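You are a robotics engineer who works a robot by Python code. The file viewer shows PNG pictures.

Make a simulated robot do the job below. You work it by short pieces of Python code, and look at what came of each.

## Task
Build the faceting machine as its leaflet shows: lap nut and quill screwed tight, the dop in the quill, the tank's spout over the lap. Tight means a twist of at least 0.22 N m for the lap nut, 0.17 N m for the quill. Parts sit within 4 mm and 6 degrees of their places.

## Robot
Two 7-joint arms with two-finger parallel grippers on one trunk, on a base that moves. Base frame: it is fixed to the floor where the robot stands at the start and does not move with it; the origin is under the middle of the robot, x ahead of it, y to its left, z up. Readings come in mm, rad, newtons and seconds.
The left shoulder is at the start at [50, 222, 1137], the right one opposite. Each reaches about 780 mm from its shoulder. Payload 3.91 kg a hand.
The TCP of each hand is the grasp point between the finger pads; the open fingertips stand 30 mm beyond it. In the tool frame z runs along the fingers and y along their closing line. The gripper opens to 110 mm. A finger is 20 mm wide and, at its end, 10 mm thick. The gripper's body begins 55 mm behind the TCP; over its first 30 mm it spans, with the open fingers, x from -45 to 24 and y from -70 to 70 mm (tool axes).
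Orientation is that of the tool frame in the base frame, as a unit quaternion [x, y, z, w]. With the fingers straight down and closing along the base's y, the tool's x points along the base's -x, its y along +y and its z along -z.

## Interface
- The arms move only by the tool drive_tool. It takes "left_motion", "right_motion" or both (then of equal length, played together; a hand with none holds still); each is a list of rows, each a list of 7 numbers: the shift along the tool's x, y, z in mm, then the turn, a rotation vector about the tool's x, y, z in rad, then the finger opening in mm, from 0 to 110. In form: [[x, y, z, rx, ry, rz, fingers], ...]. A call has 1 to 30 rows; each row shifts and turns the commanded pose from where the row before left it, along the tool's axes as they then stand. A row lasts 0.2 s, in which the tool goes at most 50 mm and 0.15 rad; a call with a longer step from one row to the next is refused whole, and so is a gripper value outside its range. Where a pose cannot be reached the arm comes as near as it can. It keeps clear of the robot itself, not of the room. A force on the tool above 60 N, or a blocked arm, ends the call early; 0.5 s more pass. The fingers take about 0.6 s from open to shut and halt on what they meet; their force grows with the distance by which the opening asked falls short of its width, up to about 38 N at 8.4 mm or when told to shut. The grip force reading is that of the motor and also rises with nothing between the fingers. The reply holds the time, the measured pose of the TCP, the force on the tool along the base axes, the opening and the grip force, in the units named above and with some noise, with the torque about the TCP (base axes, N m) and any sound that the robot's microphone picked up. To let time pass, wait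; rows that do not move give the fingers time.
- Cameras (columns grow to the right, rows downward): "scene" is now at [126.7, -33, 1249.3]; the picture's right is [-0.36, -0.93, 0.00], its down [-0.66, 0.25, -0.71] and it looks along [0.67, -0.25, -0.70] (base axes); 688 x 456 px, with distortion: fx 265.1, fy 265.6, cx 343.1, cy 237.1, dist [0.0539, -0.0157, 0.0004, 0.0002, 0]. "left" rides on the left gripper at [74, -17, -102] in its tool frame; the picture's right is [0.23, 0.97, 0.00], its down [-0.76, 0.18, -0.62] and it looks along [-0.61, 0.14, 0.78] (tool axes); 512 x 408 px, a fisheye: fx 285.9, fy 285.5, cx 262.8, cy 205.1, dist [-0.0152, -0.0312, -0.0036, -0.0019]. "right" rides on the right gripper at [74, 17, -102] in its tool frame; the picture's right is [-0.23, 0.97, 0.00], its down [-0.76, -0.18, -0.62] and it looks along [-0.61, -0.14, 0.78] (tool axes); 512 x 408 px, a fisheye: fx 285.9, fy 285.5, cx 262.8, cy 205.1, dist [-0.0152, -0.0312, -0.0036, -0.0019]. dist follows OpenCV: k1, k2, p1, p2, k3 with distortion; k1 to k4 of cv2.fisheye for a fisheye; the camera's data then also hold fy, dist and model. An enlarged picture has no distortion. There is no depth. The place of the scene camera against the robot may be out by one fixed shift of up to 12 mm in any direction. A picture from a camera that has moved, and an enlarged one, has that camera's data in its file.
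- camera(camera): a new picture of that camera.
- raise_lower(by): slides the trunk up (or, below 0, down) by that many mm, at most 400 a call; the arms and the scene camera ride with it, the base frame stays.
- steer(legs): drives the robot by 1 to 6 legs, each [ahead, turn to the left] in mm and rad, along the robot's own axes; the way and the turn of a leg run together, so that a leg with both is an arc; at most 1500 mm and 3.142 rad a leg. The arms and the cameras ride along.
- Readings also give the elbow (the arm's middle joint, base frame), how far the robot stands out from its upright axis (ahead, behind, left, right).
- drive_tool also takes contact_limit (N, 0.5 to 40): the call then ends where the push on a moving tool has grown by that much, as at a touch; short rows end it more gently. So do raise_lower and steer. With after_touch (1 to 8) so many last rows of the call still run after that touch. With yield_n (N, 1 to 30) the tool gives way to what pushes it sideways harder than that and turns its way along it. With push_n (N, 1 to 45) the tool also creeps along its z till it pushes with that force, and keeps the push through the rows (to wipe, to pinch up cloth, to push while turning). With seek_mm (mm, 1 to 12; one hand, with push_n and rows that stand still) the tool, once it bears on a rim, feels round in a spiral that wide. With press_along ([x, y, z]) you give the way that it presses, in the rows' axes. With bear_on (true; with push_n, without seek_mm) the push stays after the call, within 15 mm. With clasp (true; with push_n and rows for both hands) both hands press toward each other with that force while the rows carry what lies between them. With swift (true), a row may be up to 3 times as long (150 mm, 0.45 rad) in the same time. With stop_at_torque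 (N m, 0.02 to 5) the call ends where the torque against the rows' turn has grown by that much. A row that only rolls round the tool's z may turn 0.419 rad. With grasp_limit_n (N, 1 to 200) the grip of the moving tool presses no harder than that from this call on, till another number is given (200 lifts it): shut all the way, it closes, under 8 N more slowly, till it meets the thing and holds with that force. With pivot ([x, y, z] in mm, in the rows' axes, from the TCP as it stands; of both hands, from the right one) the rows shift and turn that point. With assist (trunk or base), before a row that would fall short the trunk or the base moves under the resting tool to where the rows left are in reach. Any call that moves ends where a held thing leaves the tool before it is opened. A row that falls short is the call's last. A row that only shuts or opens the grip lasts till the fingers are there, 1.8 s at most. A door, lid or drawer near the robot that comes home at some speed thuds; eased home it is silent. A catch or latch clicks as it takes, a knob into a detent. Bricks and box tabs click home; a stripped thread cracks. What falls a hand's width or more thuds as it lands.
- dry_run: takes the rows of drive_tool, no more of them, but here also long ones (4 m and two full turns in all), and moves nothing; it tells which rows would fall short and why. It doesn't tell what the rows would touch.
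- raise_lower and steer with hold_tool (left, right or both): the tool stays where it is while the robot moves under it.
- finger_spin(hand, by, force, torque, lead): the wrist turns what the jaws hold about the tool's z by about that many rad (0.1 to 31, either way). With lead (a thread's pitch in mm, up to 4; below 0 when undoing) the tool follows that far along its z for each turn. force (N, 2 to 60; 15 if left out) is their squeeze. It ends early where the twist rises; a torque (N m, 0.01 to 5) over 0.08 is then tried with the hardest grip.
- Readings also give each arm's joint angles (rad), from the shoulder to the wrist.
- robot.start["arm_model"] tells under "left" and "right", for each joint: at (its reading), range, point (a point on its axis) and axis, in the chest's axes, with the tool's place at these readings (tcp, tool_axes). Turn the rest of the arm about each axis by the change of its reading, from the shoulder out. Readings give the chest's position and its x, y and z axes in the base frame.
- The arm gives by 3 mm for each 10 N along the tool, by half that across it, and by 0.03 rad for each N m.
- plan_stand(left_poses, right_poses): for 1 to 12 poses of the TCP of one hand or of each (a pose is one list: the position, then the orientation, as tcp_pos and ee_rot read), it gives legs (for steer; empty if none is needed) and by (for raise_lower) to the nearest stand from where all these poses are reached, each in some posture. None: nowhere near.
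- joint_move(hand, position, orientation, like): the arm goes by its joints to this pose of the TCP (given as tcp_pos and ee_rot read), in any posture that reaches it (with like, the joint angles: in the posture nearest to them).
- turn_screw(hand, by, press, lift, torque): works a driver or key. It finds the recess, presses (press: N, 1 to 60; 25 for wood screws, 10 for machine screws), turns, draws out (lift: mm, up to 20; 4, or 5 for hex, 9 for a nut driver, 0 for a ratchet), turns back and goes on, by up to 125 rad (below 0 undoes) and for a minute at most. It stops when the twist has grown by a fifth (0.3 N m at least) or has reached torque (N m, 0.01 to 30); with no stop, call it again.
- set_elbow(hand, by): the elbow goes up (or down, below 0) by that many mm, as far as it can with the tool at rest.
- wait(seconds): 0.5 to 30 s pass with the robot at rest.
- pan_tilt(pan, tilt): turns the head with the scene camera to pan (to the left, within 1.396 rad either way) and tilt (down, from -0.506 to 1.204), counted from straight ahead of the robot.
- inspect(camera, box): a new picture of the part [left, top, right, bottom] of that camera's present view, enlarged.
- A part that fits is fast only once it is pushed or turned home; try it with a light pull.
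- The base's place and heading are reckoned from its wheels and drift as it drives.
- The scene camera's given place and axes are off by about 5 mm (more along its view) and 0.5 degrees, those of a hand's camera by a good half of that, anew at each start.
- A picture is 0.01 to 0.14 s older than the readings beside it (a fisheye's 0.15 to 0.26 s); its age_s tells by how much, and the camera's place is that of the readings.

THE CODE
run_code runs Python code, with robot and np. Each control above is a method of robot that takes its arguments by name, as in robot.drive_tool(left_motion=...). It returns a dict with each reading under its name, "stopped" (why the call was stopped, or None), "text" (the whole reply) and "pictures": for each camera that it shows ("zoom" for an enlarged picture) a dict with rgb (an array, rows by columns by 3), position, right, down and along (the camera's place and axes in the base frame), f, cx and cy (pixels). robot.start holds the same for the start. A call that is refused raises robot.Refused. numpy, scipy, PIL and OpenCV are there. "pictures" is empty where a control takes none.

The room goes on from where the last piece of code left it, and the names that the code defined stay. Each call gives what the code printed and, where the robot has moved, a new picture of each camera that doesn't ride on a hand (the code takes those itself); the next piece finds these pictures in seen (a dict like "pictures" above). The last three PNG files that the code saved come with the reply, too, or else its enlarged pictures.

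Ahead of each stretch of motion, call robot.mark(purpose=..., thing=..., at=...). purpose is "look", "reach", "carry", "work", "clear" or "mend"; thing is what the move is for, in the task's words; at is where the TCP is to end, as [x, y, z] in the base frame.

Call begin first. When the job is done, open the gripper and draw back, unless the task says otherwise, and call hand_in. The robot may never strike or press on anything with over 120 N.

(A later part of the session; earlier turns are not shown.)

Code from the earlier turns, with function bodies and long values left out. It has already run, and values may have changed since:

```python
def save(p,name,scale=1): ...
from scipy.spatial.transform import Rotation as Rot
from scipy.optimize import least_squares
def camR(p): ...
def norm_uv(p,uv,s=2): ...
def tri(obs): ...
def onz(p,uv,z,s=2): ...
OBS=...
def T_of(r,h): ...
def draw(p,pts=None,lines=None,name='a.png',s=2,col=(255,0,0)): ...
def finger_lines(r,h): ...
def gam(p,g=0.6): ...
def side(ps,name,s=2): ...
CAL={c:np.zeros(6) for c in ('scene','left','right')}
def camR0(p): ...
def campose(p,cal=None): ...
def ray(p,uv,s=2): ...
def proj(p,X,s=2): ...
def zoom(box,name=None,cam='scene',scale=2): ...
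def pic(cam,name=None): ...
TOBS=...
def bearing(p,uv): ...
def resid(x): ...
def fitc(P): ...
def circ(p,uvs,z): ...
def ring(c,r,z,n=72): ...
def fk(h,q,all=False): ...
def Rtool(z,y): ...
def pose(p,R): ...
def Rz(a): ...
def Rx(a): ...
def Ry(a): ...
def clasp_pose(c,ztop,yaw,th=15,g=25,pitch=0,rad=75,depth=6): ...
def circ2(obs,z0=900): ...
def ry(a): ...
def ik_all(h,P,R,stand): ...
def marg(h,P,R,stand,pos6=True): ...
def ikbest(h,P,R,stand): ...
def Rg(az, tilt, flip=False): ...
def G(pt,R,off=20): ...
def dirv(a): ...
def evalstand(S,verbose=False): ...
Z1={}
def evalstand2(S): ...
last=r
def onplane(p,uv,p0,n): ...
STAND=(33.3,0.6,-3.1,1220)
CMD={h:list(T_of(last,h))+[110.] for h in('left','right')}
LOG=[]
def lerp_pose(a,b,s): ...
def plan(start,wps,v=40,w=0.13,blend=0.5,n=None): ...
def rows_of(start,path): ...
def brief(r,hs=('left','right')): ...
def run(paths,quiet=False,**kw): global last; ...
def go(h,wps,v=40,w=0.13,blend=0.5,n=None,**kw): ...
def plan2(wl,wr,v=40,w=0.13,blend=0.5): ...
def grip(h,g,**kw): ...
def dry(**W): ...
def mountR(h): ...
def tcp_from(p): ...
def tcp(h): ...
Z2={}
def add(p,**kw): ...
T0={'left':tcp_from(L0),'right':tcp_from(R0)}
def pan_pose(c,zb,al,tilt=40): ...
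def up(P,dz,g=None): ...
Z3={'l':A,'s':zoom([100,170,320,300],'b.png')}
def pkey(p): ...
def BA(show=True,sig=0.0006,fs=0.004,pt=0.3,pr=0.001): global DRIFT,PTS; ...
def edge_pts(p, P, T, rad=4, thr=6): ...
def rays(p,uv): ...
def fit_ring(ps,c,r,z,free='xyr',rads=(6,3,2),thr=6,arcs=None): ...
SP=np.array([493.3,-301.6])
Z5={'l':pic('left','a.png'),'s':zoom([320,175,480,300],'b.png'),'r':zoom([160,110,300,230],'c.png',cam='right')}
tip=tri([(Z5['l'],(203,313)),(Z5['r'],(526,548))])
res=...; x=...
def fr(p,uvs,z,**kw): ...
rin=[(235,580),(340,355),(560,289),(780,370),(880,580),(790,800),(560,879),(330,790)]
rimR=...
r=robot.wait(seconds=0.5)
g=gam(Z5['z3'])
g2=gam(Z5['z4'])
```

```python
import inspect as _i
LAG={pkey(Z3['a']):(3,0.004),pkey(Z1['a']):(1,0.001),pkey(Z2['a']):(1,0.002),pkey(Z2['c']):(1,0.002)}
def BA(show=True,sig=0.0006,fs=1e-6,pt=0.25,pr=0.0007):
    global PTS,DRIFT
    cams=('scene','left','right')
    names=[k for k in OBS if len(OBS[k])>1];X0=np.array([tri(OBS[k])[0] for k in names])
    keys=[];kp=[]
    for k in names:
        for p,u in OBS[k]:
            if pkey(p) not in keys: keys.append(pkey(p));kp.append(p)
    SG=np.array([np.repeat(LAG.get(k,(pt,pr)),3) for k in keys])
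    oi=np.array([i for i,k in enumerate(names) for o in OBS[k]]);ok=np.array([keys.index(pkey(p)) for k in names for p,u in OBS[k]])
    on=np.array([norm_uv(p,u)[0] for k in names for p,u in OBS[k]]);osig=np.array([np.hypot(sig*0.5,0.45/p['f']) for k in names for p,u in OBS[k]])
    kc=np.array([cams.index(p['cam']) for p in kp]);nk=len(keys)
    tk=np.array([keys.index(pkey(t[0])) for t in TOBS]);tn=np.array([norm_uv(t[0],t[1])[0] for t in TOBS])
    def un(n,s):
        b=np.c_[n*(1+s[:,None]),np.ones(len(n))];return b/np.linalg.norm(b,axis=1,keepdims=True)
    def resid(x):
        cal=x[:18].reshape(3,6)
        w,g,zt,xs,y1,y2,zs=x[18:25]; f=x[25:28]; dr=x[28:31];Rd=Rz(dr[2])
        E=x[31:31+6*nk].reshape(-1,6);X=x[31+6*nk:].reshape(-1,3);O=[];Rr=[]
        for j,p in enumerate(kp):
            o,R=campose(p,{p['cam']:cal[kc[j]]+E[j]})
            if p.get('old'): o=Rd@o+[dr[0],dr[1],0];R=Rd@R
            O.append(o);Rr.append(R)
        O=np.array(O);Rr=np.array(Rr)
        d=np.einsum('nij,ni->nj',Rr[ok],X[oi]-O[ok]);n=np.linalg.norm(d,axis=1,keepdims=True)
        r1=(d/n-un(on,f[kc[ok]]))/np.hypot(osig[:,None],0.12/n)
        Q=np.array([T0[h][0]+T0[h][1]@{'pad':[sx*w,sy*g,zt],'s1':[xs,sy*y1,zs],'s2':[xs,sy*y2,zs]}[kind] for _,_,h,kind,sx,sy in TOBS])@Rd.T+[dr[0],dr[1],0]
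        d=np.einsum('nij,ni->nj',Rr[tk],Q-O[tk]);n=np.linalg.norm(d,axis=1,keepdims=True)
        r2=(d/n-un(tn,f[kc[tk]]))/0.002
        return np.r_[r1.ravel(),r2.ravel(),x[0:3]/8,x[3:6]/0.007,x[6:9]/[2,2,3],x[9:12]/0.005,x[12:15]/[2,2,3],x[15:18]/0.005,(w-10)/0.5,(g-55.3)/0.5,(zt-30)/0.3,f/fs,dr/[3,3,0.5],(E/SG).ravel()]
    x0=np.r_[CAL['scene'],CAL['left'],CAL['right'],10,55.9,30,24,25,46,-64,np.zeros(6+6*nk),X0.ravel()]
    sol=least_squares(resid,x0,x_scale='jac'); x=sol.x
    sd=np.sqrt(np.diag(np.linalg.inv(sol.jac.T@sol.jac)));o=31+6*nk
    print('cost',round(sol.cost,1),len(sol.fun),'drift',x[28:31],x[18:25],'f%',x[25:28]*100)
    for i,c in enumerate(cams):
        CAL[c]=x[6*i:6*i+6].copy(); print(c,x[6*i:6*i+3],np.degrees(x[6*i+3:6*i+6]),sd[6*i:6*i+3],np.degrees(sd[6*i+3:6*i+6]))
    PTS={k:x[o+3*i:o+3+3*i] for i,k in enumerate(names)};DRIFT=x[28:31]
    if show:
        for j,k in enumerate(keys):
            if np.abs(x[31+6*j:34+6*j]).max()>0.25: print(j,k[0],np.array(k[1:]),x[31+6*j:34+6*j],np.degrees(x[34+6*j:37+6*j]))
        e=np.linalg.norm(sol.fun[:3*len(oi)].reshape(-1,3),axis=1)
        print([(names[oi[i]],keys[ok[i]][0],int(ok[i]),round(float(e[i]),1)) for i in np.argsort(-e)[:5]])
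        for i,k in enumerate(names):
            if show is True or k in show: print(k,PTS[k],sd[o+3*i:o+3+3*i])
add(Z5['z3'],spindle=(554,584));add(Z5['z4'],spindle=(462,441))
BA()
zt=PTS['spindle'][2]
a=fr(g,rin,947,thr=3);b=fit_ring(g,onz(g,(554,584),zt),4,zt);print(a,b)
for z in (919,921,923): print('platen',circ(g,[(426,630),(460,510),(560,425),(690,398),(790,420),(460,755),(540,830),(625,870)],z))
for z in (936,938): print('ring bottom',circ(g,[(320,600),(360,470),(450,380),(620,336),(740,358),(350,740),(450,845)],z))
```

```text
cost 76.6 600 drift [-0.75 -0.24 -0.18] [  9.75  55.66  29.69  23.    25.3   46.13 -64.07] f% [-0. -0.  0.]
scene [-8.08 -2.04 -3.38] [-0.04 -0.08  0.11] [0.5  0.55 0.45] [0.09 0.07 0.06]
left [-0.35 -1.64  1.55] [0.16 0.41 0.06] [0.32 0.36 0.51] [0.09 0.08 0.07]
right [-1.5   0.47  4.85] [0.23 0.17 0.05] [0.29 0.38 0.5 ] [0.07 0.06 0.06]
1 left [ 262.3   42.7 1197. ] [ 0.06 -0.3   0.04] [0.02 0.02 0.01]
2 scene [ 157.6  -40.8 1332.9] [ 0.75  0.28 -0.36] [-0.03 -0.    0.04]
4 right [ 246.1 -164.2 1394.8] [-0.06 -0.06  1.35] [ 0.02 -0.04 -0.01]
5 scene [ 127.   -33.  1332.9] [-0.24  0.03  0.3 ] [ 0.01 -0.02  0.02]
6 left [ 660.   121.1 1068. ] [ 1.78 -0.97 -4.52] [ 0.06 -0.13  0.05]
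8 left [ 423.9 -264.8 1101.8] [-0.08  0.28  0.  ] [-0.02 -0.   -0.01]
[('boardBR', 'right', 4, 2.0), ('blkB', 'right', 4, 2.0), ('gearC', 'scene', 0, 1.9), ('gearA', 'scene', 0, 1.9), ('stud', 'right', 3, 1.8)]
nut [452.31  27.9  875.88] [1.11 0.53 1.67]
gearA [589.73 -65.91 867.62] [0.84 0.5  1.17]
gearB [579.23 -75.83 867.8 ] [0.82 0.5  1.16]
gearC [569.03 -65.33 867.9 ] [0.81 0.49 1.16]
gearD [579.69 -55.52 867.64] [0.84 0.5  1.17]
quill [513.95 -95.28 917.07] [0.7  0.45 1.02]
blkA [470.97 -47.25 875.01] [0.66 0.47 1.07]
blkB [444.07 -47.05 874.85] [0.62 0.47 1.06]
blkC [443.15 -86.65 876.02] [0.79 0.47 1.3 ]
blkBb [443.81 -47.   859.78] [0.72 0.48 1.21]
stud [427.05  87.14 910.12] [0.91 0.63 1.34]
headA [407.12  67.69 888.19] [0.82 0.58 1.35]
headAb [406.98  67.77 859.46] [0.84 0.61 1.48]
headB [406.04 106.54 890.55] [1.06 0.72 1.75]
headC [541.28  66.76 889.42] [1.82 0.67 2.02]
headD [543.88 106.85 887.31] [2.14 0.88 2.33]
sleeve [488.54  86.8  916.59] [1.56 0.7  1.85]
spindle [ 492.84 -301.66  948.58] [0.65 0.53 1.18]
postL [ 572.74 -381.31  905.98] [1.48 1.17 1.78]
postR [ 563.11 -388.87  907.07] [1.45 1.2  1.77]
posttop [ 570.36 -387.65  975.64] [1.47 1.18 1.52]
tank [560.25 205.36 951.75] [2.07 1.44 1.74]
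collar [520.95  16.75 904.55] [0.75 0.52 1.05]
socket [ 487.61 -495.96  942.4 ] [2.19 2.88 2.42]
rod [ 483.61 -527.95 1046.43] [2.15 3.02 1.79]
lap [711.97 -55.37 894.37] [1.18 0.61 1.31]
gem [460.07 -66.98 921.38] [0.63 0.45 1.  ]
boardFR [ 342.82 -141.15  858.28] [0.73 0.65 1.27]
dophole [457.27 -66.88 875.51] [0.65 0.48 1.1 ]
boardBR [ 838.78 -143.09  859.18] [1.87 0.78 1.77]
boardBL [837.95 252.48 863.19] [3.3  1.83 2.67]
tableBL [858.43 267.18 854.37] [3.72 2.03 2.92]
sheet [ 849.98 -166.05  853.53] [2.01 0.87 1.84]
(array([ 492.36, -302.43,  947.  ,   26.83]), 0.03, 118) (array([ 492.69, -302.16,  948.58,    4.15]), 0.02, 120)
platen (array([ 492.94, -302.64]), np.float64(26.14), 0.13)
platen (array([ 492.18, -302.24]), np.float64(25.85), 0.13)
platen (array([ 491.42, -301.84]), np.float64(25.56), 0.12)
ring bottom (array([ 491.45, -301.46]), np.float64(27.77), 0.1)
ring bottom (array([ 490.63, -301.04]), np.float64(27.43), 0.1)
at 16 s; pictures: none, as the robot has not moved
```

```python
def rel(h,d,g=None): return (CMD[h][0]+np.array(d,float),CMD[h][1],g)
def settle(hs=None,t=0.5):
    global last
    r=robot.wait(seconds=t);last=r
    for h in (hs or []):
        p,R=tcp(h);print(h,'at',p,'err',p-CMD[h][0],np.degrees(Rot.from_matrix(R@CMD[h][1].T).as_rotvec()),'F',r[h+'_mean force'],'M',r[h+'_moment'],'gap',r[h+'_finger_gap'])
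    return r
r=go('left',[rel('left',[0.8,-0.2,-8]),rel('left',[0.8,-0.2,-37])],v=5,blend=0,contact_limit=5)
settle(['left'])
Z6={'l':pic('left','a.png'),'r':zoom([160,110,300,230],'c.png',cam='right')}
print('pan bottom z',tcp('left')[0][2]-37.3)
```

```text
left tcp [ 406.6 -267.7  957.7] err [ 0.33  1.4  19.38] rot err [ 0.25  0.12 -0.01] F [-0.3, 0.1, -2.1] M [0.05, 0.11, -0.01] gap 3.4 38.1 q [1.265, -0.192, -1.58, 1.119, -1.487, 0.878, -0.602] elb [366.7, 129.6, 1133.9]
t 17.5 left joints allow a turn about the tool's z of: [2.269, -3.665] | chest position: [33.2, -1.1, 1220.6] | stops so far: 1 | stopped in row 6 (left hand): the force on the tool changed by as much as was asked; the commanded pose now lies on the row's line, as far along as the tool got
left at [ 405.7  -268.23  957.96] err [-0.9  -0.53  0.26] [-0.12  0.1   0.06] F [-0.25, -0.26, -1.35] M [0.06, 0.16, -0.03] gap 3.4
pan bottom z 920.6634840130478
at 18 s; pictures: scene, a.png, c.png
```

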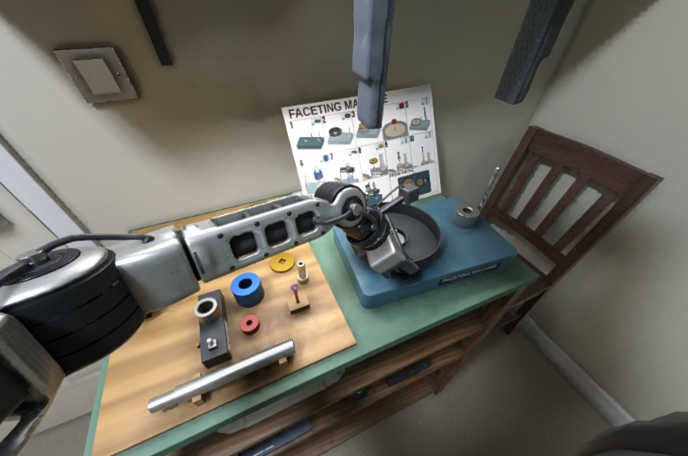

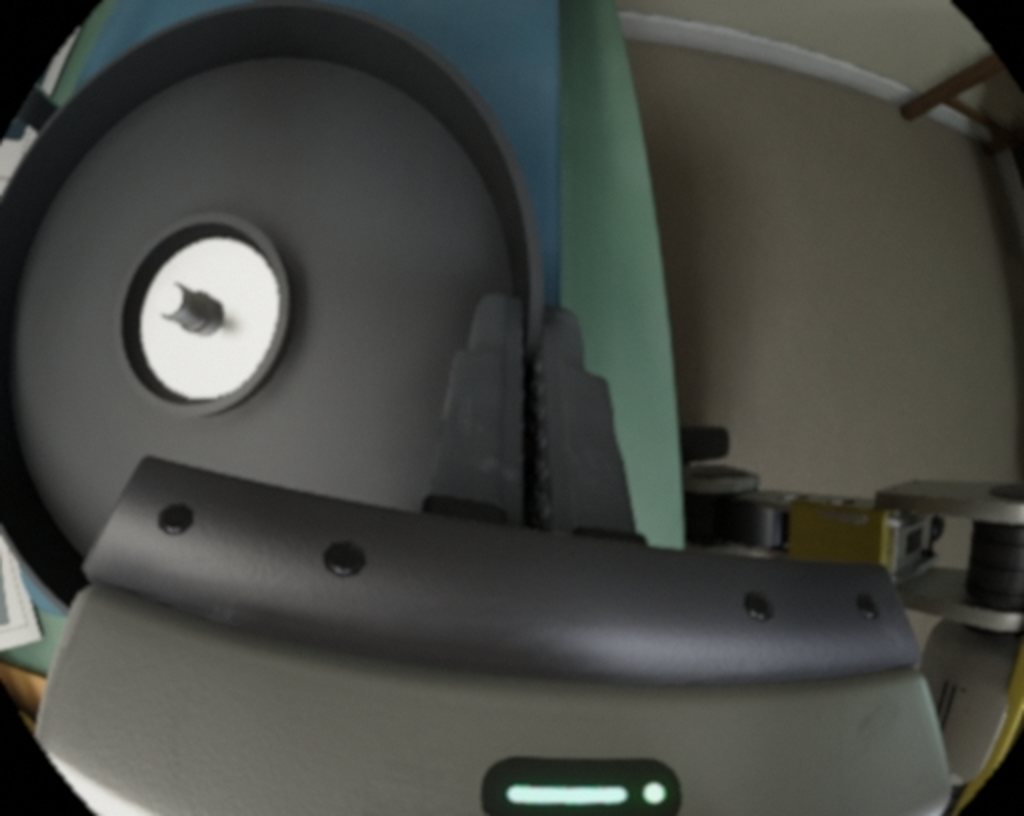

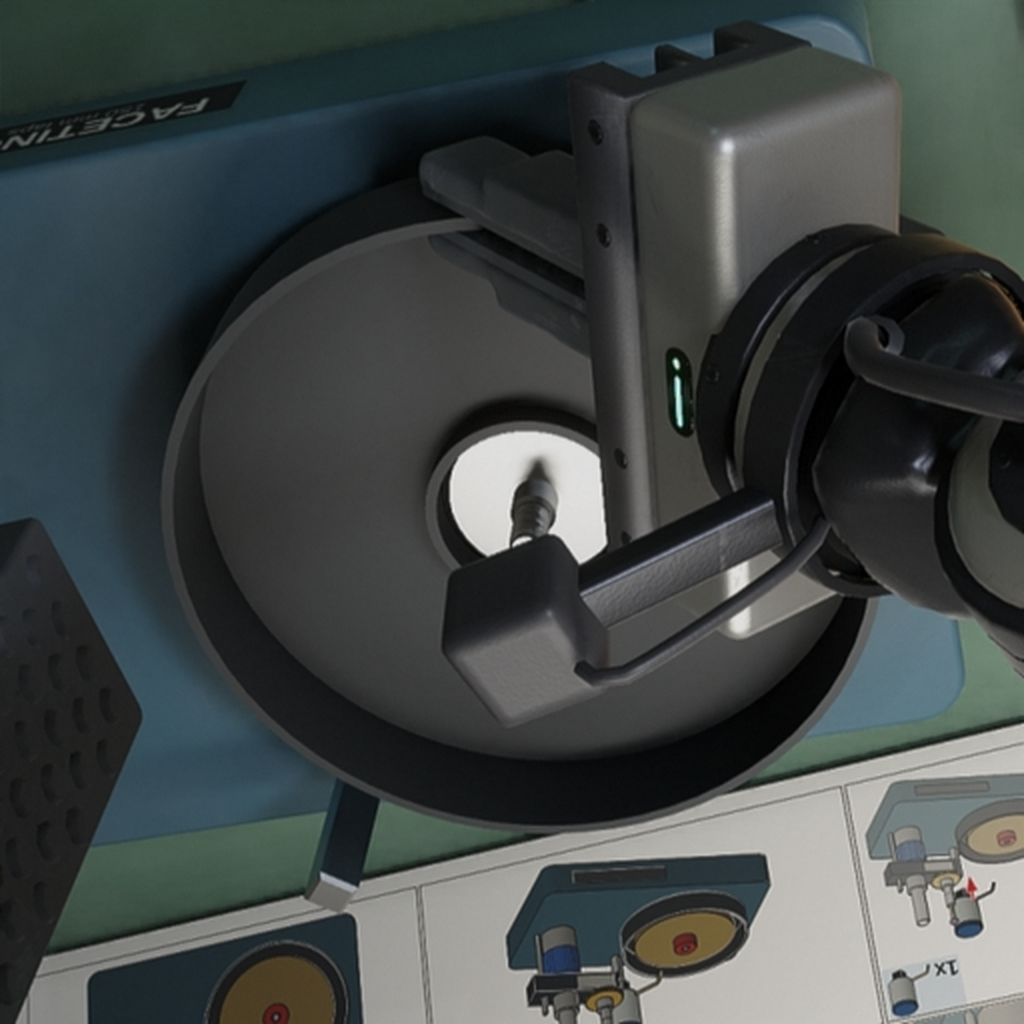

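```python
import re
def run(paths,quiet=False,**kw):
    global last
    n=len(next(iter(paths.values())))
    for i in range(0,n,30):
        starts={h:tuple(CMD[h]) for h in paths}
        args={h+'_motion':rows_of(CMD[h],p[i:i+30]) for h,p in paths.items()}
        r=robot.drive_tool(**args,**kw); last=r
        for h,p in paths.items(): CMD[h]=list(p[i:i+30][-1])
        if r['stopped']:
            m=re.search(r'stopped in row (\d+)',r['text'])
            for h,p in paths.items():
                pm,Rm=tcp(h)
                if m and "row's line" in r['text']:
                    k=int(m.group(1));seq=[starts[h]]+list(p[i:i+30]);a,b=seq[k-1],seq[k];d=b[0]-a[0]
                    s=((pm-a[0])@d)/(d@d) if d@d>1e-6 else 0
                    CMD[h]=[a[0]+s*d,lerp_pose(a,b,np.clip(s,0,1))[1],b[2]]
                else: CMD[h][:2]=pm,Rm
        if (r['stopped'] or i+30>=n) and (not quiet or r['stopped']): brief(r,paths.keys())
        if r['stopped']: break
    LOG.append(r['text']); return r
P=pan_pose(SP,938,165);CMD['left'][0]=np.r_[P[0][:2]+[0.8,-0.2],957.7];CMD['left'][1]=P[1]
Z6['z']=zoom([50,95,160,215],cam='left');g=gam(Z6['z'],0.5)
print(fr(g,rin,931,thr=3))
for z in (920,922): print(fit_ring(g,[492.5,-302.2],24.8,z,arcs=[(-130,70)]))
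save(g,'a.png',2)
```

```text
(array([ 492.85, -301.62,  931.  ,   26.45]), 0.02, 116)
(array([ 493.08, -301.96,  920.  ,   24.48]), 0.03, 67)
(array([ 492.25, -301.52,  922.  ,   24.18]), 0.03, 67)
at 18 s; pictures: a.png
```

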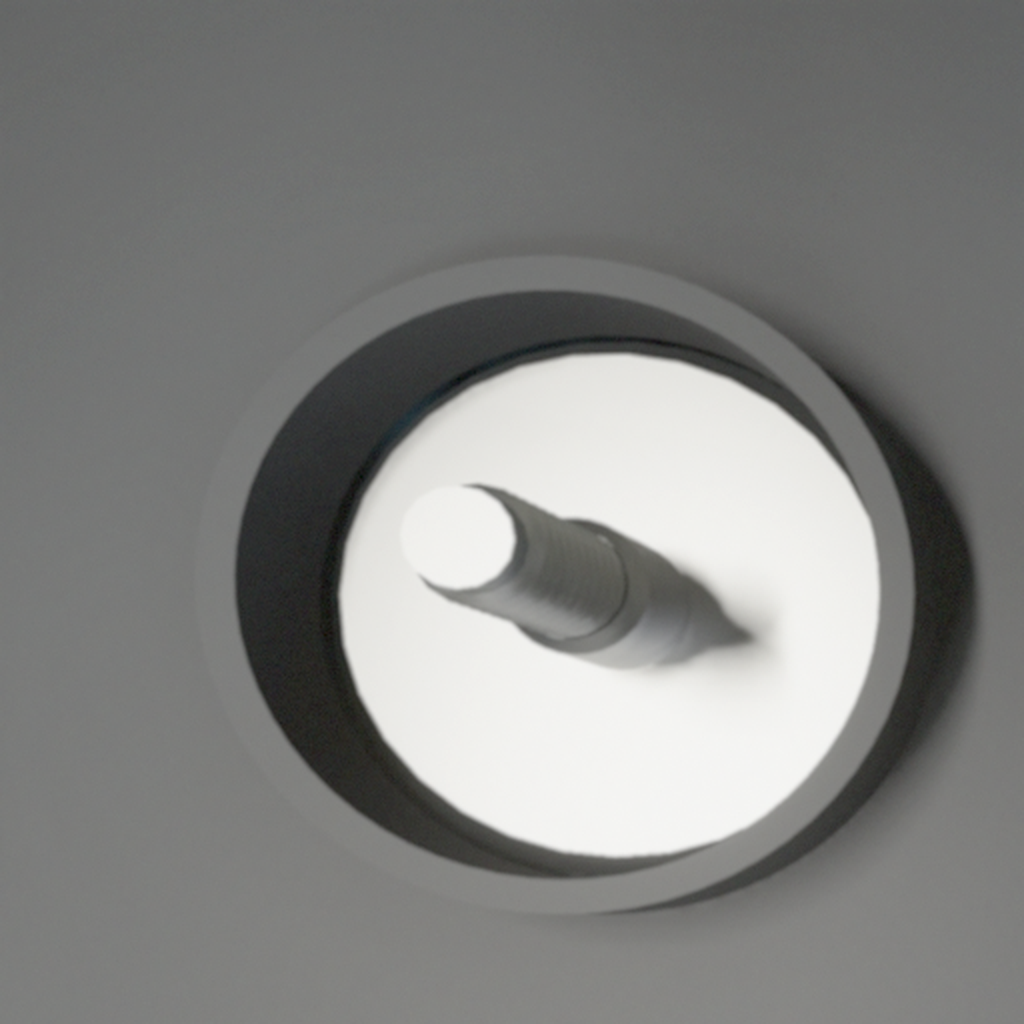

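```python
add(Z6['z'],spindle=(457,537))
r=go('left',[rel('left',[0,0,-18])],v=3,blend=0,contact_limit=9)
settle(['left'])
Z6b={'l':pic('left','a.png')}
print('pan bottom z',tcp('left')[0][2]-37.3)
```

```text
left tcp [ 406.8 -268.2  943. ] err [0.53 0.9  3.3 ] rot err [ 0.12 -0.12 -0.01] F [-0.3, 0.8, 5.3] M [0.09, 0.01, 0.04] gap 3.4 38.1 q [1.237, -0.197, -1.593, 1.096, -1.496, 0.859, -0.627] elb [364.9, 124.9, 1126.1]
t 19.9 left joints allow a turn about the tool's z of: [2.269, -3.665] | chest position: [32.7, -0.9, 1220.7] | stops so far: 1
left at [ 406.41 -267.62  942.76] err [0.14 1.48 3.06] [ 0.14 -0.1   0.06] F [-0.19, -0.48, 5.62] M [0.14, 0.0, 0.04] gap 3.4
pan bottom z 905.4554818893
at 20 s; pictures: scene, a.png
```

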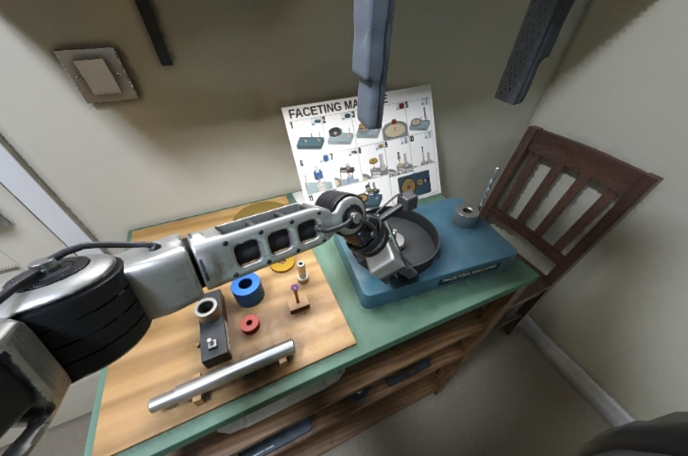

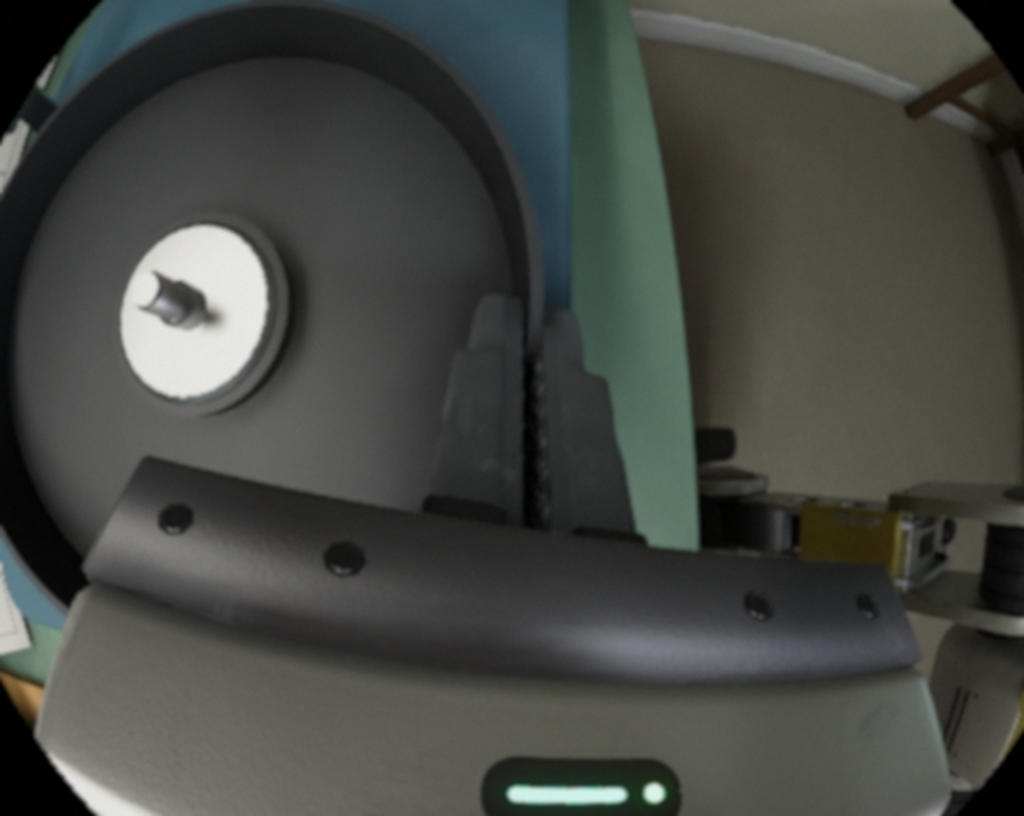

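```python
BA(['lap','spindle'])
print('leaflet corner',tri([(Z3['s'],(1330,428)),(Z2['c'],(786,621)),(Z3['a'],(762,537))]),onz(Z3['s'],(1330,428),855),onz(Z2['c'],(786,621),855))
print([onplane(Z2['c'],u,[675,0,853],[259,0,-134]) for u in [(786,621),(831,810)]])
GC=16
def cl_pose(c,zmid,yaw,clear=0,th=3,pit={'left':38,'right':28}):
    out={}
    for h,s in (('left',1),('right',-1)):
        R=Rz(yaw)@Rx(-s*th)@Rg(180,pit[h],h=='right')
        n=Rz(yaw)@np.array([0,s,0.])
        sy=-np.sign(R[:,1]@n)
        out[h]=(np.r_[c[:2],zmid]+n*(75+clear)-R@np.array([0,sy*(GC/2+11),21]),R,GC)
    return out
LC=PTS['lap'][:2];LZ=PTS['lap'][2]-5;SP=PTS['spindle'][:2]
for y in (-15,-22,-28):
    print(y,[(round(marg(h,*cl_pose(LC,z,y,6)[h][:2],STAND),2)) for z in (LZ,LZ+90) for h in ('left','right')])
for y in (-15,-22,-30,-40):
    print(y,[(round(marg(h,*cl_pose(SP,z,y)[h][:2],STAND),2)) for z in (926,990) for h in ('left','right')])
seq=[cl_pose([620,-120],1030,-25,20),cl_pose(LC,LZ+40,-22,7),cl_pose(LC,LZ,-22,7),cl_pose(LC,LZ,-22,-3),cl_pose(LC,985,-22,-3),cl_pose([560,-150],985,-26,-3),cl_pose(SP,985,-30,-3),cl_pose(SP,926,-30,-3)]
print(dry(left=[rel('left',[0,0,50])]+[s['left'] for s in seq],right=[rel('right',[0,0,0])]+[s['right'] for s in seq]))
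```

```text
cost 76.7 609 drift [-0.79 -0.21 -0.18] [  9.75  55.67  29.69  22.98  25.3   46.13 -64.08] f% [-0. -0.  0.]
scene [-8.09 -2.07 -3.4 ] [-0.05 -0.08  0.11] [0.5  0.55 0.45] [0.09 0.07 0.06]
left [-0.37 -1.62  1.53] [0.17 0.41 0.07] [0.32 0.35 0.51] [0.09 0.08 0.07]
right [-1.49  0.48  4.84] [0.24 0.17 0.05] [0.29 0.38 0.5 ] [0.07 0.05 0.06]
1 left [ 262.3   42.7 1197. ] [ 0.07 -0.29  0.05] [0.02 0.02 0.01]
2 scene [ 157.6  -40.8 1332.9] [ 0.75  0.29 -0.37] [-0.03 -0.    0.04]
4 right [ 246.1 -164.2 1394.8] [-0.06 -0.06  1.34] [ 0.02 -0.04 -0.01]
5 scene [ 127.   -33.  1332.9] [-0.24  0.02  0.31] [ 0.01 -0.02  0.02]
6 left [ 660.   121.1 1068. ] [ 1.83 -0.94 -4.44] [ 0.05 -0.13  0.05]
8 left [ 423.9 -264.8 1101.8] [-0.02  0.29  0.04] [-0.02  0.   -0.01]
[('boardBR', 'right', 4, 2.0), ('blkB', 'right', 4, 2.0), ('gearC', 'scene', 0, 1.9), ('gearA', 'scene', 0, 1.9), ('stud', 'right', 3, 1.8)]
spindle [ 492.76 -301.66  948.53] [0.64 0.5  1.17]
lap [711.87 -55.37 894.31] [1.17 0.59 1.3 ]
leaflet corner (array([ 658.56, -165.69,  853.81]), array([1.7 , 0.49, 2.14])) [ 659.29 -166.66  855.  ] [ 658.26 -165.77  855.  ]
[array([ 668.86, -165.75,  841.12]), array([ 731.49, -165.09,  962.18])]
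-15 [np.float64(0.42), np.float64(0.61), np.float64(0.62), np.float64(0.69)]
-22 [np.float64(0.23), np.float64(0.63), np.float64(0.48), np.float64(0.68)]
-28 [-1, np.float64(0.61), np.float64(0.31), np.float64(0.66)]
-15 [np.float64(0.16), np.float64(0.52), np.float64(0.18), np.float64(0.46)]
-22 [np.float64(0.2), np.float64(0.47), np.float64(0.21), np.float64(0.41)]
-30 [np.float64(0.22), np.float64(0.41), np.float64(0.23), np.float64(0.35)]
-40 [np.float64(0.22), np.float64(0.36), np.float64(0.24), np.float64(0.3)]
Traceback (most recent call last):
  File "code40", line 20, in <module>
    print(dry(left=[rel('left',[0,0,50])]+[s['left'] for s in seq],right=[rel('right',[0,0,0])]+[s['right'] for s in seq]))
          ~~~^^^^^^^^^^^^^^^^^^^^^^^^^^^^^^^^^^^^^^^^^^^^^^^^^^^^^^^^^^^^^^^^^^^^^^^^^^^^^^^^^^^^^^^^^^^^^^^^^^^^^^^^^^^^^
  File "code22", line 63, in dry
    a={h+'_motion':rows_of(CMD[h],[(np.array(x[0],float),x[1],x[2] if len(x)>2 else CMD[h][2]) for x in w]) for h,w in W.items()}
                   ~~~~~~~^^^^^^^^^^^^^^^^^^^^^^^^^^^^^^^^^^^^^^^^^^^^^^^^^^^^^^^^^^^^^^^^^^^^^^^^^^^^^^^^^
  File "code22", line 35, in rows_of
    rows.append([float(a) for a in np.r_[R0_.T@(p-p0),Rot.from_matrix(R0_.T@R).as_rotvec(),g]]);p0,R0_=p,R
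                 ~~~~~^^^
TypeError: float() argument must be a string or a real number, not 'NoneType'
at 20 s; pictures: none, as the robot has not moved
```

```python
def dry(**W):
    a={h+'_motion':rows_of(CMD[h],[(np.array(x[0],float),x[1],x[2] if len(x)>2 and x[2] is not None else CMD[h][2]) for x in w]) for h,w in W.items()}
    return robot.dry_run(**a)['text']
CP={'left':dict(p=42,g=15,x=-3,z=21),'right':dict(p=22,g=13,x=1,z=20)}
def cl_pose(c,zmid,yaw,clear=0,th=2.5):
    out={}
    for h,s in (('left',1),('right',-1)):
        k=CP[h];R=Rz(yaw)@Rx(-s*th)@Rg(180,k['p'],h=='right')
        n=Rz(yaw)@np.array([0,s,0.])
        sy=-np.sign(R[:,1]@n)
        out[h]=(np.r_[c[:2],zmid]+n*(75+clear)-R@np.array([k['x'],sy*(k['g']/2+11),k['z']]),R,k['g'])
    return out
YA=-26
print([(round(marg(h,*cl_pose(LC,z,YA,4)[h][:2],STAND),2)) for z in (LZ,LZ+90) for h in ('left','right')])
pre=cl_pose(LC+12*dirv(180+YA)[:2],LZ+28,YA,4)
seq=[cl_pose([600,-110],1030,-30,25),pre,cl_pose(LC,LZ,YA,4),cl_pose(LC,LZ,YA,-5),cl_pose(LC,985,YA,-5),cl_pose([560,-150],985,-26,-5),cl_pose(SP,985,-26,-5),cl_pose(SP,926,-26,-5)]
print(dry(left=[rel('left',[0,0,50])]+[s['left'] for s in seq],right=[rel('right',[0,0,0])]+[s['right'] for s in seq]))
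for h in ('left','right'): print(h,pre[h][0],ikbest(h,*pre[h][:2],STAND))
```

```text
[np.float64(0.2), np.float64(0.52), np.float64(0.48), np.float64(0.62)]
every row is in reach
left [733.53  43.38 934.1 ] (array([ 1.05,  0.12, -0.83,  0.76, -2.37,  0.85,  0.05]), np.float64(0.46448669456506037), array([ 314.81,  244.22, -135.49]))
right [ 652.53 -134.69  935.45] (array([ 1.35,  0.21, -1.55,  0.96, -2.09,  1.25, -1.89]), np.float64(0.609135571752204), array([338.23, 264.  , -64.36]))
at 20 s; pictures: scene
```

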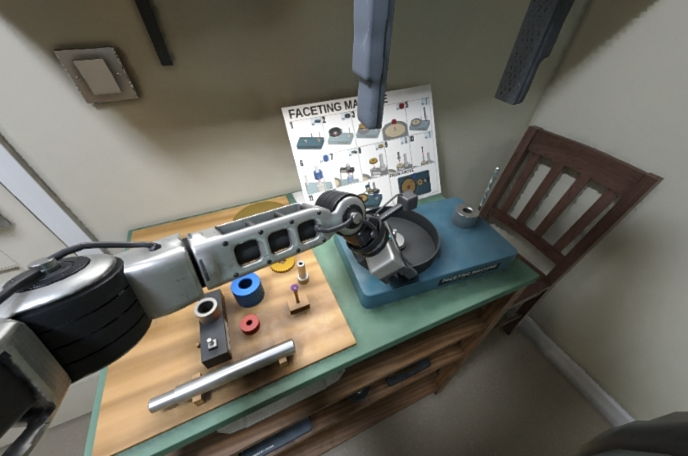

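```python
robot.mark(purpose='clear',thing='splash pan',at=list(map(float,CMD['left'][0]+[0,0,55])))
r=go('left',[rel('left',[0,0,2],15)],n=1,quiet=True);r=grip('left',15,quiet=True)
wl=[rel('left',[0,0,55],15),(np.array([560,-110,1020.]),Rg(115,41),15),up(pre['left'],50,15),pre['left']]
wr=[(np.array([590,-165,1060.]),pre['right'][1],13),pre['right']]
PP=plan2(wl,wr,v=38,blend=0.6)
print(len(PP['left']),min(np.linalg.norm(a[0]-b[0]) for a,b in zip(PP['left'],PP['right'])))
t=dry(**PP);print(t)
if t.startswith('every'):
    robot.mark(purpose='reach',thing='lap',at=list(map(float,cl_pose(LC,LZ,YA)['right'][0])))
    r=run(PP);settle(['left','right'])
    Z7={'l':pic('left','a.png'),'r':pic('right','b.png'),'s':zoom([190,150,450,300],'c.png')}
```

```text
17 138.75360894009071
every row is in reach
left tcp [733.8  45.1 933.4] err [ 0.27  1.72 -0.7 ] rot err [ 0.12  0.02 -0.17] F [0.5, 0.1, 0.3] M [0.03, -0.02, -0.01] gap 15.4 0.0 q [1.302, 0.225, -1.56, 0.763, -1.841, 0.621, 0.241] elb [379.0, 250.9, 1141.3]
right tcp [ 654.  -135.6  935. ] err [ 1.47 -0.91 -0.45] rot err [-0.07 -0.26  0.09] F [0.4, -0.2, 0.6] M [-0.02, 0.03, 0.0] gap 12.0 0.1 q [1.513, 0.173, -1.902, 0.949, -1.794, 1.091, -1.826] elb [362.0, -273.3, 1196.1]
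t 25.3 left joints allow a turn about the tool's z of: [3.142, -2.793] | right joints allow a turn about the tool's z of: [4.887, -1.047] | chest position: [33.1, -1.0, 1220.3] | stops so far: 1
left at [732.54  43.68 935.91] err [-0.99  0.3   1.8 ] [ 0.11 -0.03 -0.15] F [0.08, 0.04, -0.15] M [0.02, 0.0, 0.0] gap 15.4
right at [ 654.73 -135.99  937.38] err [ 2.2  -1.29  1.93] [-0.07 -0.22  0.15] F [0.05, 0.26, 0.01] M [0.04, 0.0, 0.01] gap 12.0
at 26 s; pictures: scene, a.png, b.png, c.png
```

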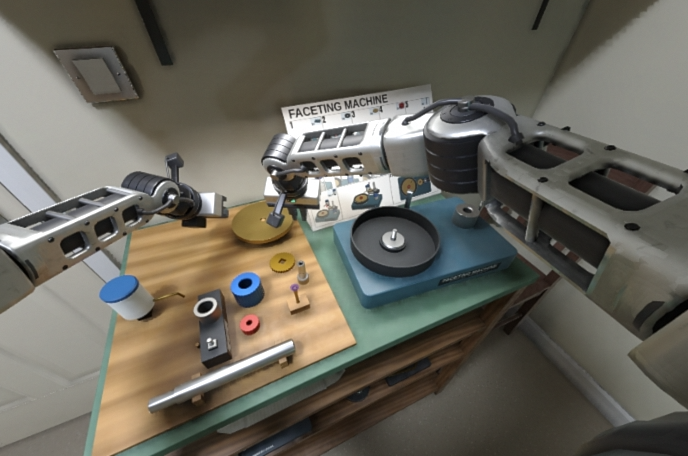

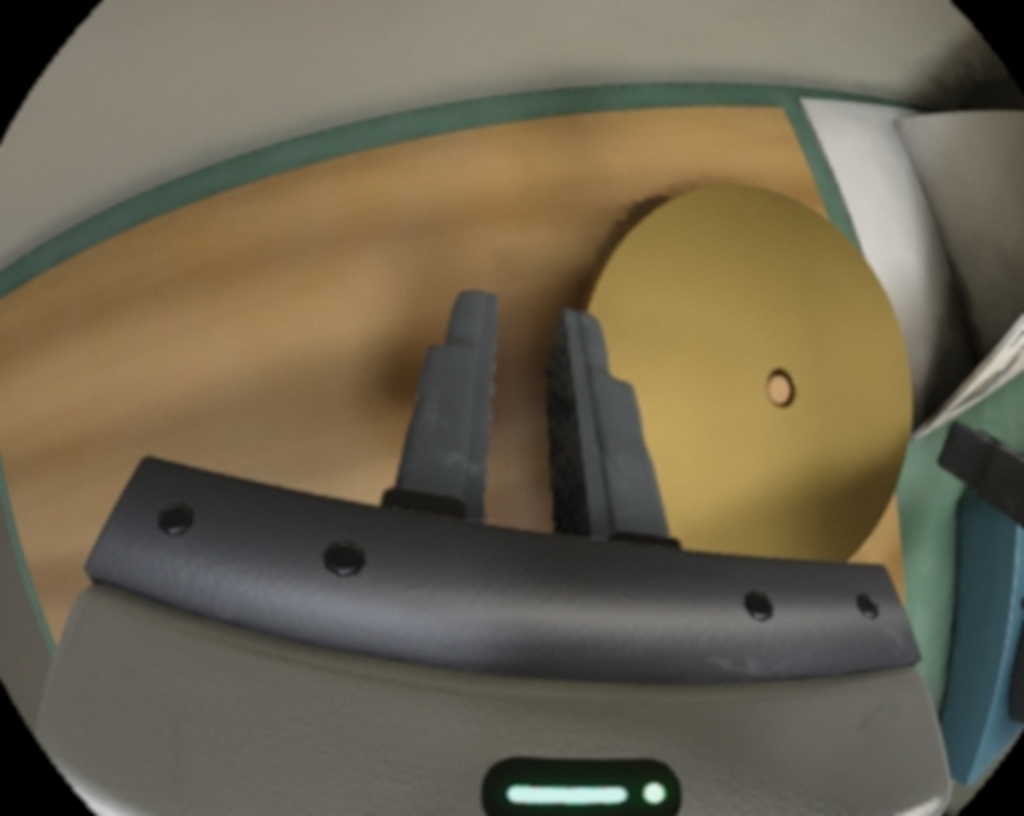

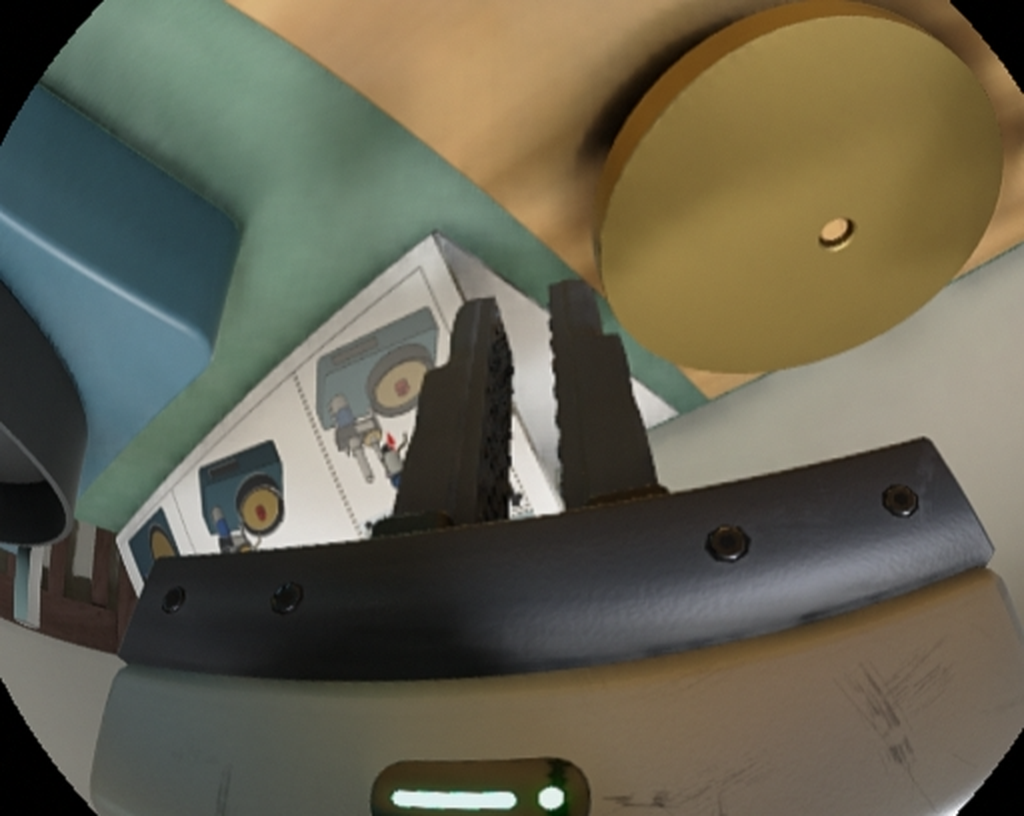

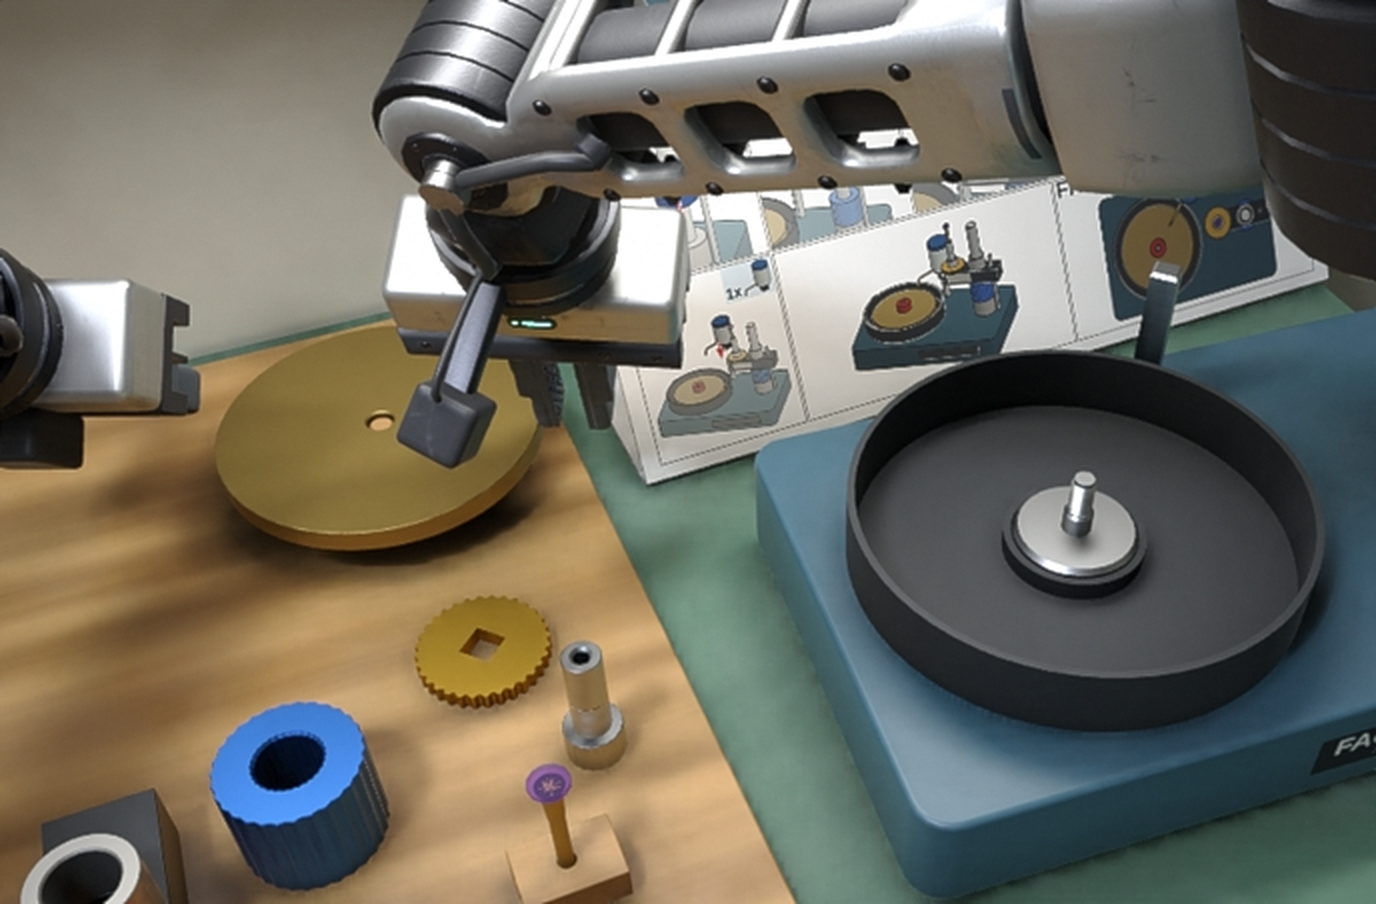

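```python
Z7['lz']=zoom([355,150,490,250],'a.png',cam='left');Z7['rz']=zoom([385,85,450,150],'b.png',cam='right');Z7['lz2']=zoom([360,25,440,85],cam='left');Z7['rz2']=zoom([190,95,250,155],cam='right')
side([Z7['lz2'],Z7['rz2']],'c.png',2)
print(fit_ring([Z7['l'],Z7['r']],LC,75,894.3,'xyzr',rads=(3,2,1.5)))
for k in 'lr': print(fit_ring(Z7[k],LC,75,894.3,'xyr',rads=(3,2,1.5)))
```

```text
(array([713.12, -55.37, 894.69,  75.4 ]), 0.18, 187)
(array([712.93, -55.56, 894.3 ,  75.8 ]), 0.14, 78)
(array([713.65, -55.23, 894.3 ,  75.6 ]), 0.13, 115)
at 26 s; pictures: a.png, b.png
```

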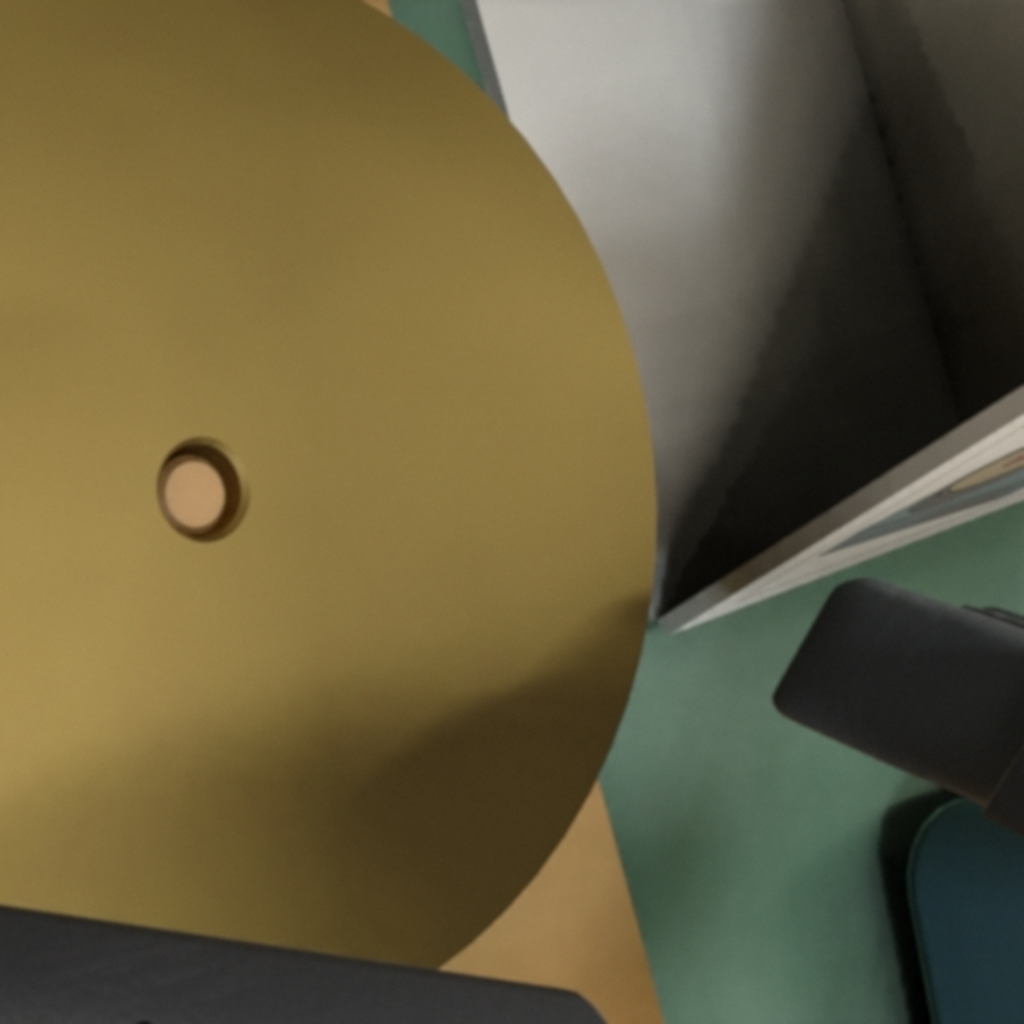

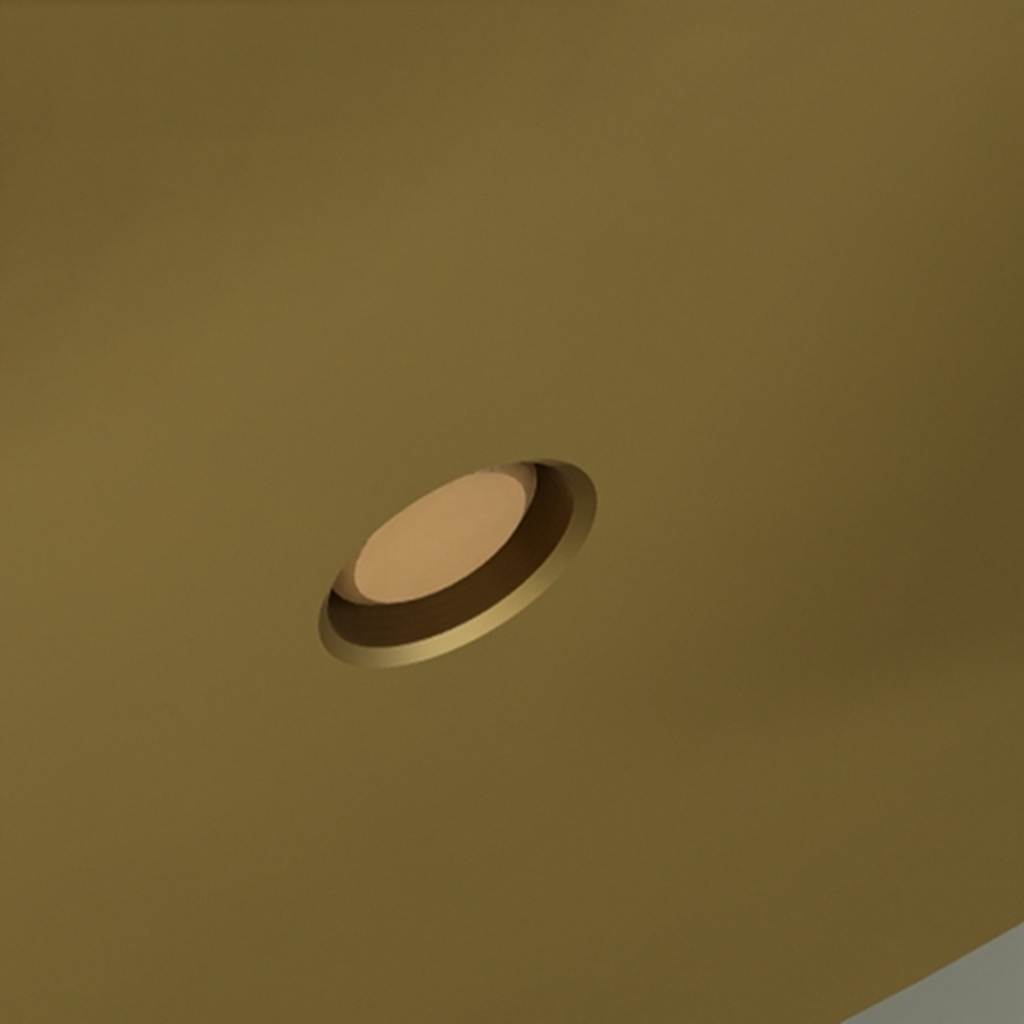

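```python
def ring_obs(p,name,c,r,z,**kw):
    x=fit_ring(p,c,r,z,**kw);print(name,p['cam'],x)
    u=proj(p,x[0][:3])[0];OBS.setdefault(name,[]).append((p,tuple(u)));return x[0]
c,r_,e=circ(Z7['rz'],[(318,630),(340,572),(400,510),(480,469),(545,459),(597,500),(570,570),(480,635),(380,668)],894.5);print(c,r_,e)
add(Z7['rz'],lap=tuple(proj(Z7['rz'],[*c,894.5])[0]));add(Z7['lz'],lap=(203,489),leafc=(678,631));add(Z7['r'],leafc=(432,235),sheet=(679,414));add(Z7['l'],sheet=(800,98),boardBR=(784,107))
add(Z7['s'],lap=(380,420),leafc=(647,484),spindle=(1085,478),quill=(581,657),collar=(288,763));add(Z2['c'],leafc=(786,621))
BA(['lap','leafc','spindle','boardBR','boardFR','quill'])
print(fit_ring([Z7['l'],Z7['r']],LC,75,894.3,'xyzr',rads=(3,2,1.5)))
print('leaflet edge',[onplane(Z7['lz'],u,PTS['leafc'],[0,1,0]) for u in [(678,631),(850,520),(1023,412)]])
```

```text
[714.41 -55.17] 7.34 0.14
cost 94.9 666 drift [-0.76 -0.49 -0.13] [  9.79  55.79  29.57  23.39  25.32  46.17 -64.44] f% [ 0. -0.  0.]
scene [-7.94 -1.5  -3.69] [ 0.08 -0.09  0.13] [0.47 0.45 0.43] [0.05 0.06 0.05]
left [-0.39 -1.87  1.01] [0.03 0.32 0.06] [0.29 0.31 0.45] [0.06 0.05 0.06]
right [-1.64  0.17  4.15] [0.12 0.17 0.03] [0.26 0.33 0.44] [0.05 0.05 0.06]
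0 scene [ 126.7  -33.  1249.3] [-0.26 -0.17 -0.01] [ 0.03 -0.03 -0.02]
1 left [ 262.3   42.7 1197. ] [ 0.23 -0.28  0.08] [0.01 0.05 0.  ]
2 scene [ 157.6  -40.8 1332.9] [ 0.78  0.19 -0.51] [-0.02 -0.03  0.  ]
4 right [ 246.1 -164.2 1394.8] [ 0.06 -0.13  1.2 ] [-0.01 -0.03 -0.02]
6 left [ 660.   121.1 1068. ] [ 1.75 -0.75 -5.17] [ 0.24 -0.11  0.02]
9 left [ 423.9 -264.8 1101.8] [-0.1  0.3 -0. ] [-0.02 -0.01 -0.01]
[('blkB', 'right', 4, 2.2), ('leafc', 'left', 13, 2.1), ('boardBR', 'right', 4, 2.1), ('gearC', 'scene', 0, 2.0), ('leafc', 'right', 4, 1.9)]
quill [514.36 -95.23 917.83] [0.44 0.33 0.64]
spindle [ 492.88 -301.4   949.92] [0.58 0.44 0.86]
lap [712.46 -55.16 895.46] [0.4  0.32 0.54]
boardFR [ 343.34 -141.26  858.83] [0.62 0.62 1.11]
boardBR [ 840.55 -143.11  860.03] [0.81 0.58 0.82]
leafc [ 657.7  -167.    859.18] [0.43 0.48 0.68]
(array([712.94, -55.13, 894.71,  75.59]), 0.16, 190)
leaflet edge [array([ 658.02, -167.  ,  860.07]), array([ 676.8 , -167.  ,  891.45]), array([ 690.91, -167.  ,  915.77])]
at 26 s; pictures: none, as the robot has not moved
```

```python
def err(h): return tcp(h)[0]-CMD[h][0]
LC=np.array([712.7,-55.1]);LZ=890.2;ZB=859.5;SP=PTS['spindle'][:2]
T=cl_pose(LC,LZ,YA,2.5);E={h:err(h) for h in T}
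W={h:[(T[h][0]-E[h]+8*dirv(180+YA)+[0,0,14],T[h][1]),(T[h][0]-E[h],T[h][1])] for h in T}
r=run(plan2(W['left'],W['right'],v=9),quiet=True);settle(['left','right'])
for h in T: print(h,Rz(-YA)@(tcp(h)[0]-T[h][0]))
Z8={'l':zoom([210,110,370,260],'a.png',cam='left'),'r':zoom([190,80,370,240],'b.png',cam='right')}
```

```text
left at [744.75  37.88 906.49] err [-0.73  1.14  1.3 ] [ 0.16 -0.03 -0.13] F [0.07, -0.2, -0.05] M [0.01, 0.0, 0.04] gap 15.4
right at [ 663.33 -137.37  906.78] err [ 0.73 -0.33  0.37] [-0.14 -0.3   0.15] F [-0.19, 0.08, -0.22] M [-0.04, -0.01, 0.01] gap 12.0
left [-0.13  0.87 -0.5 ]
right [-1.75  0.22 -1.55]
at 28 s; pictures: scene, a.png, b.png
```

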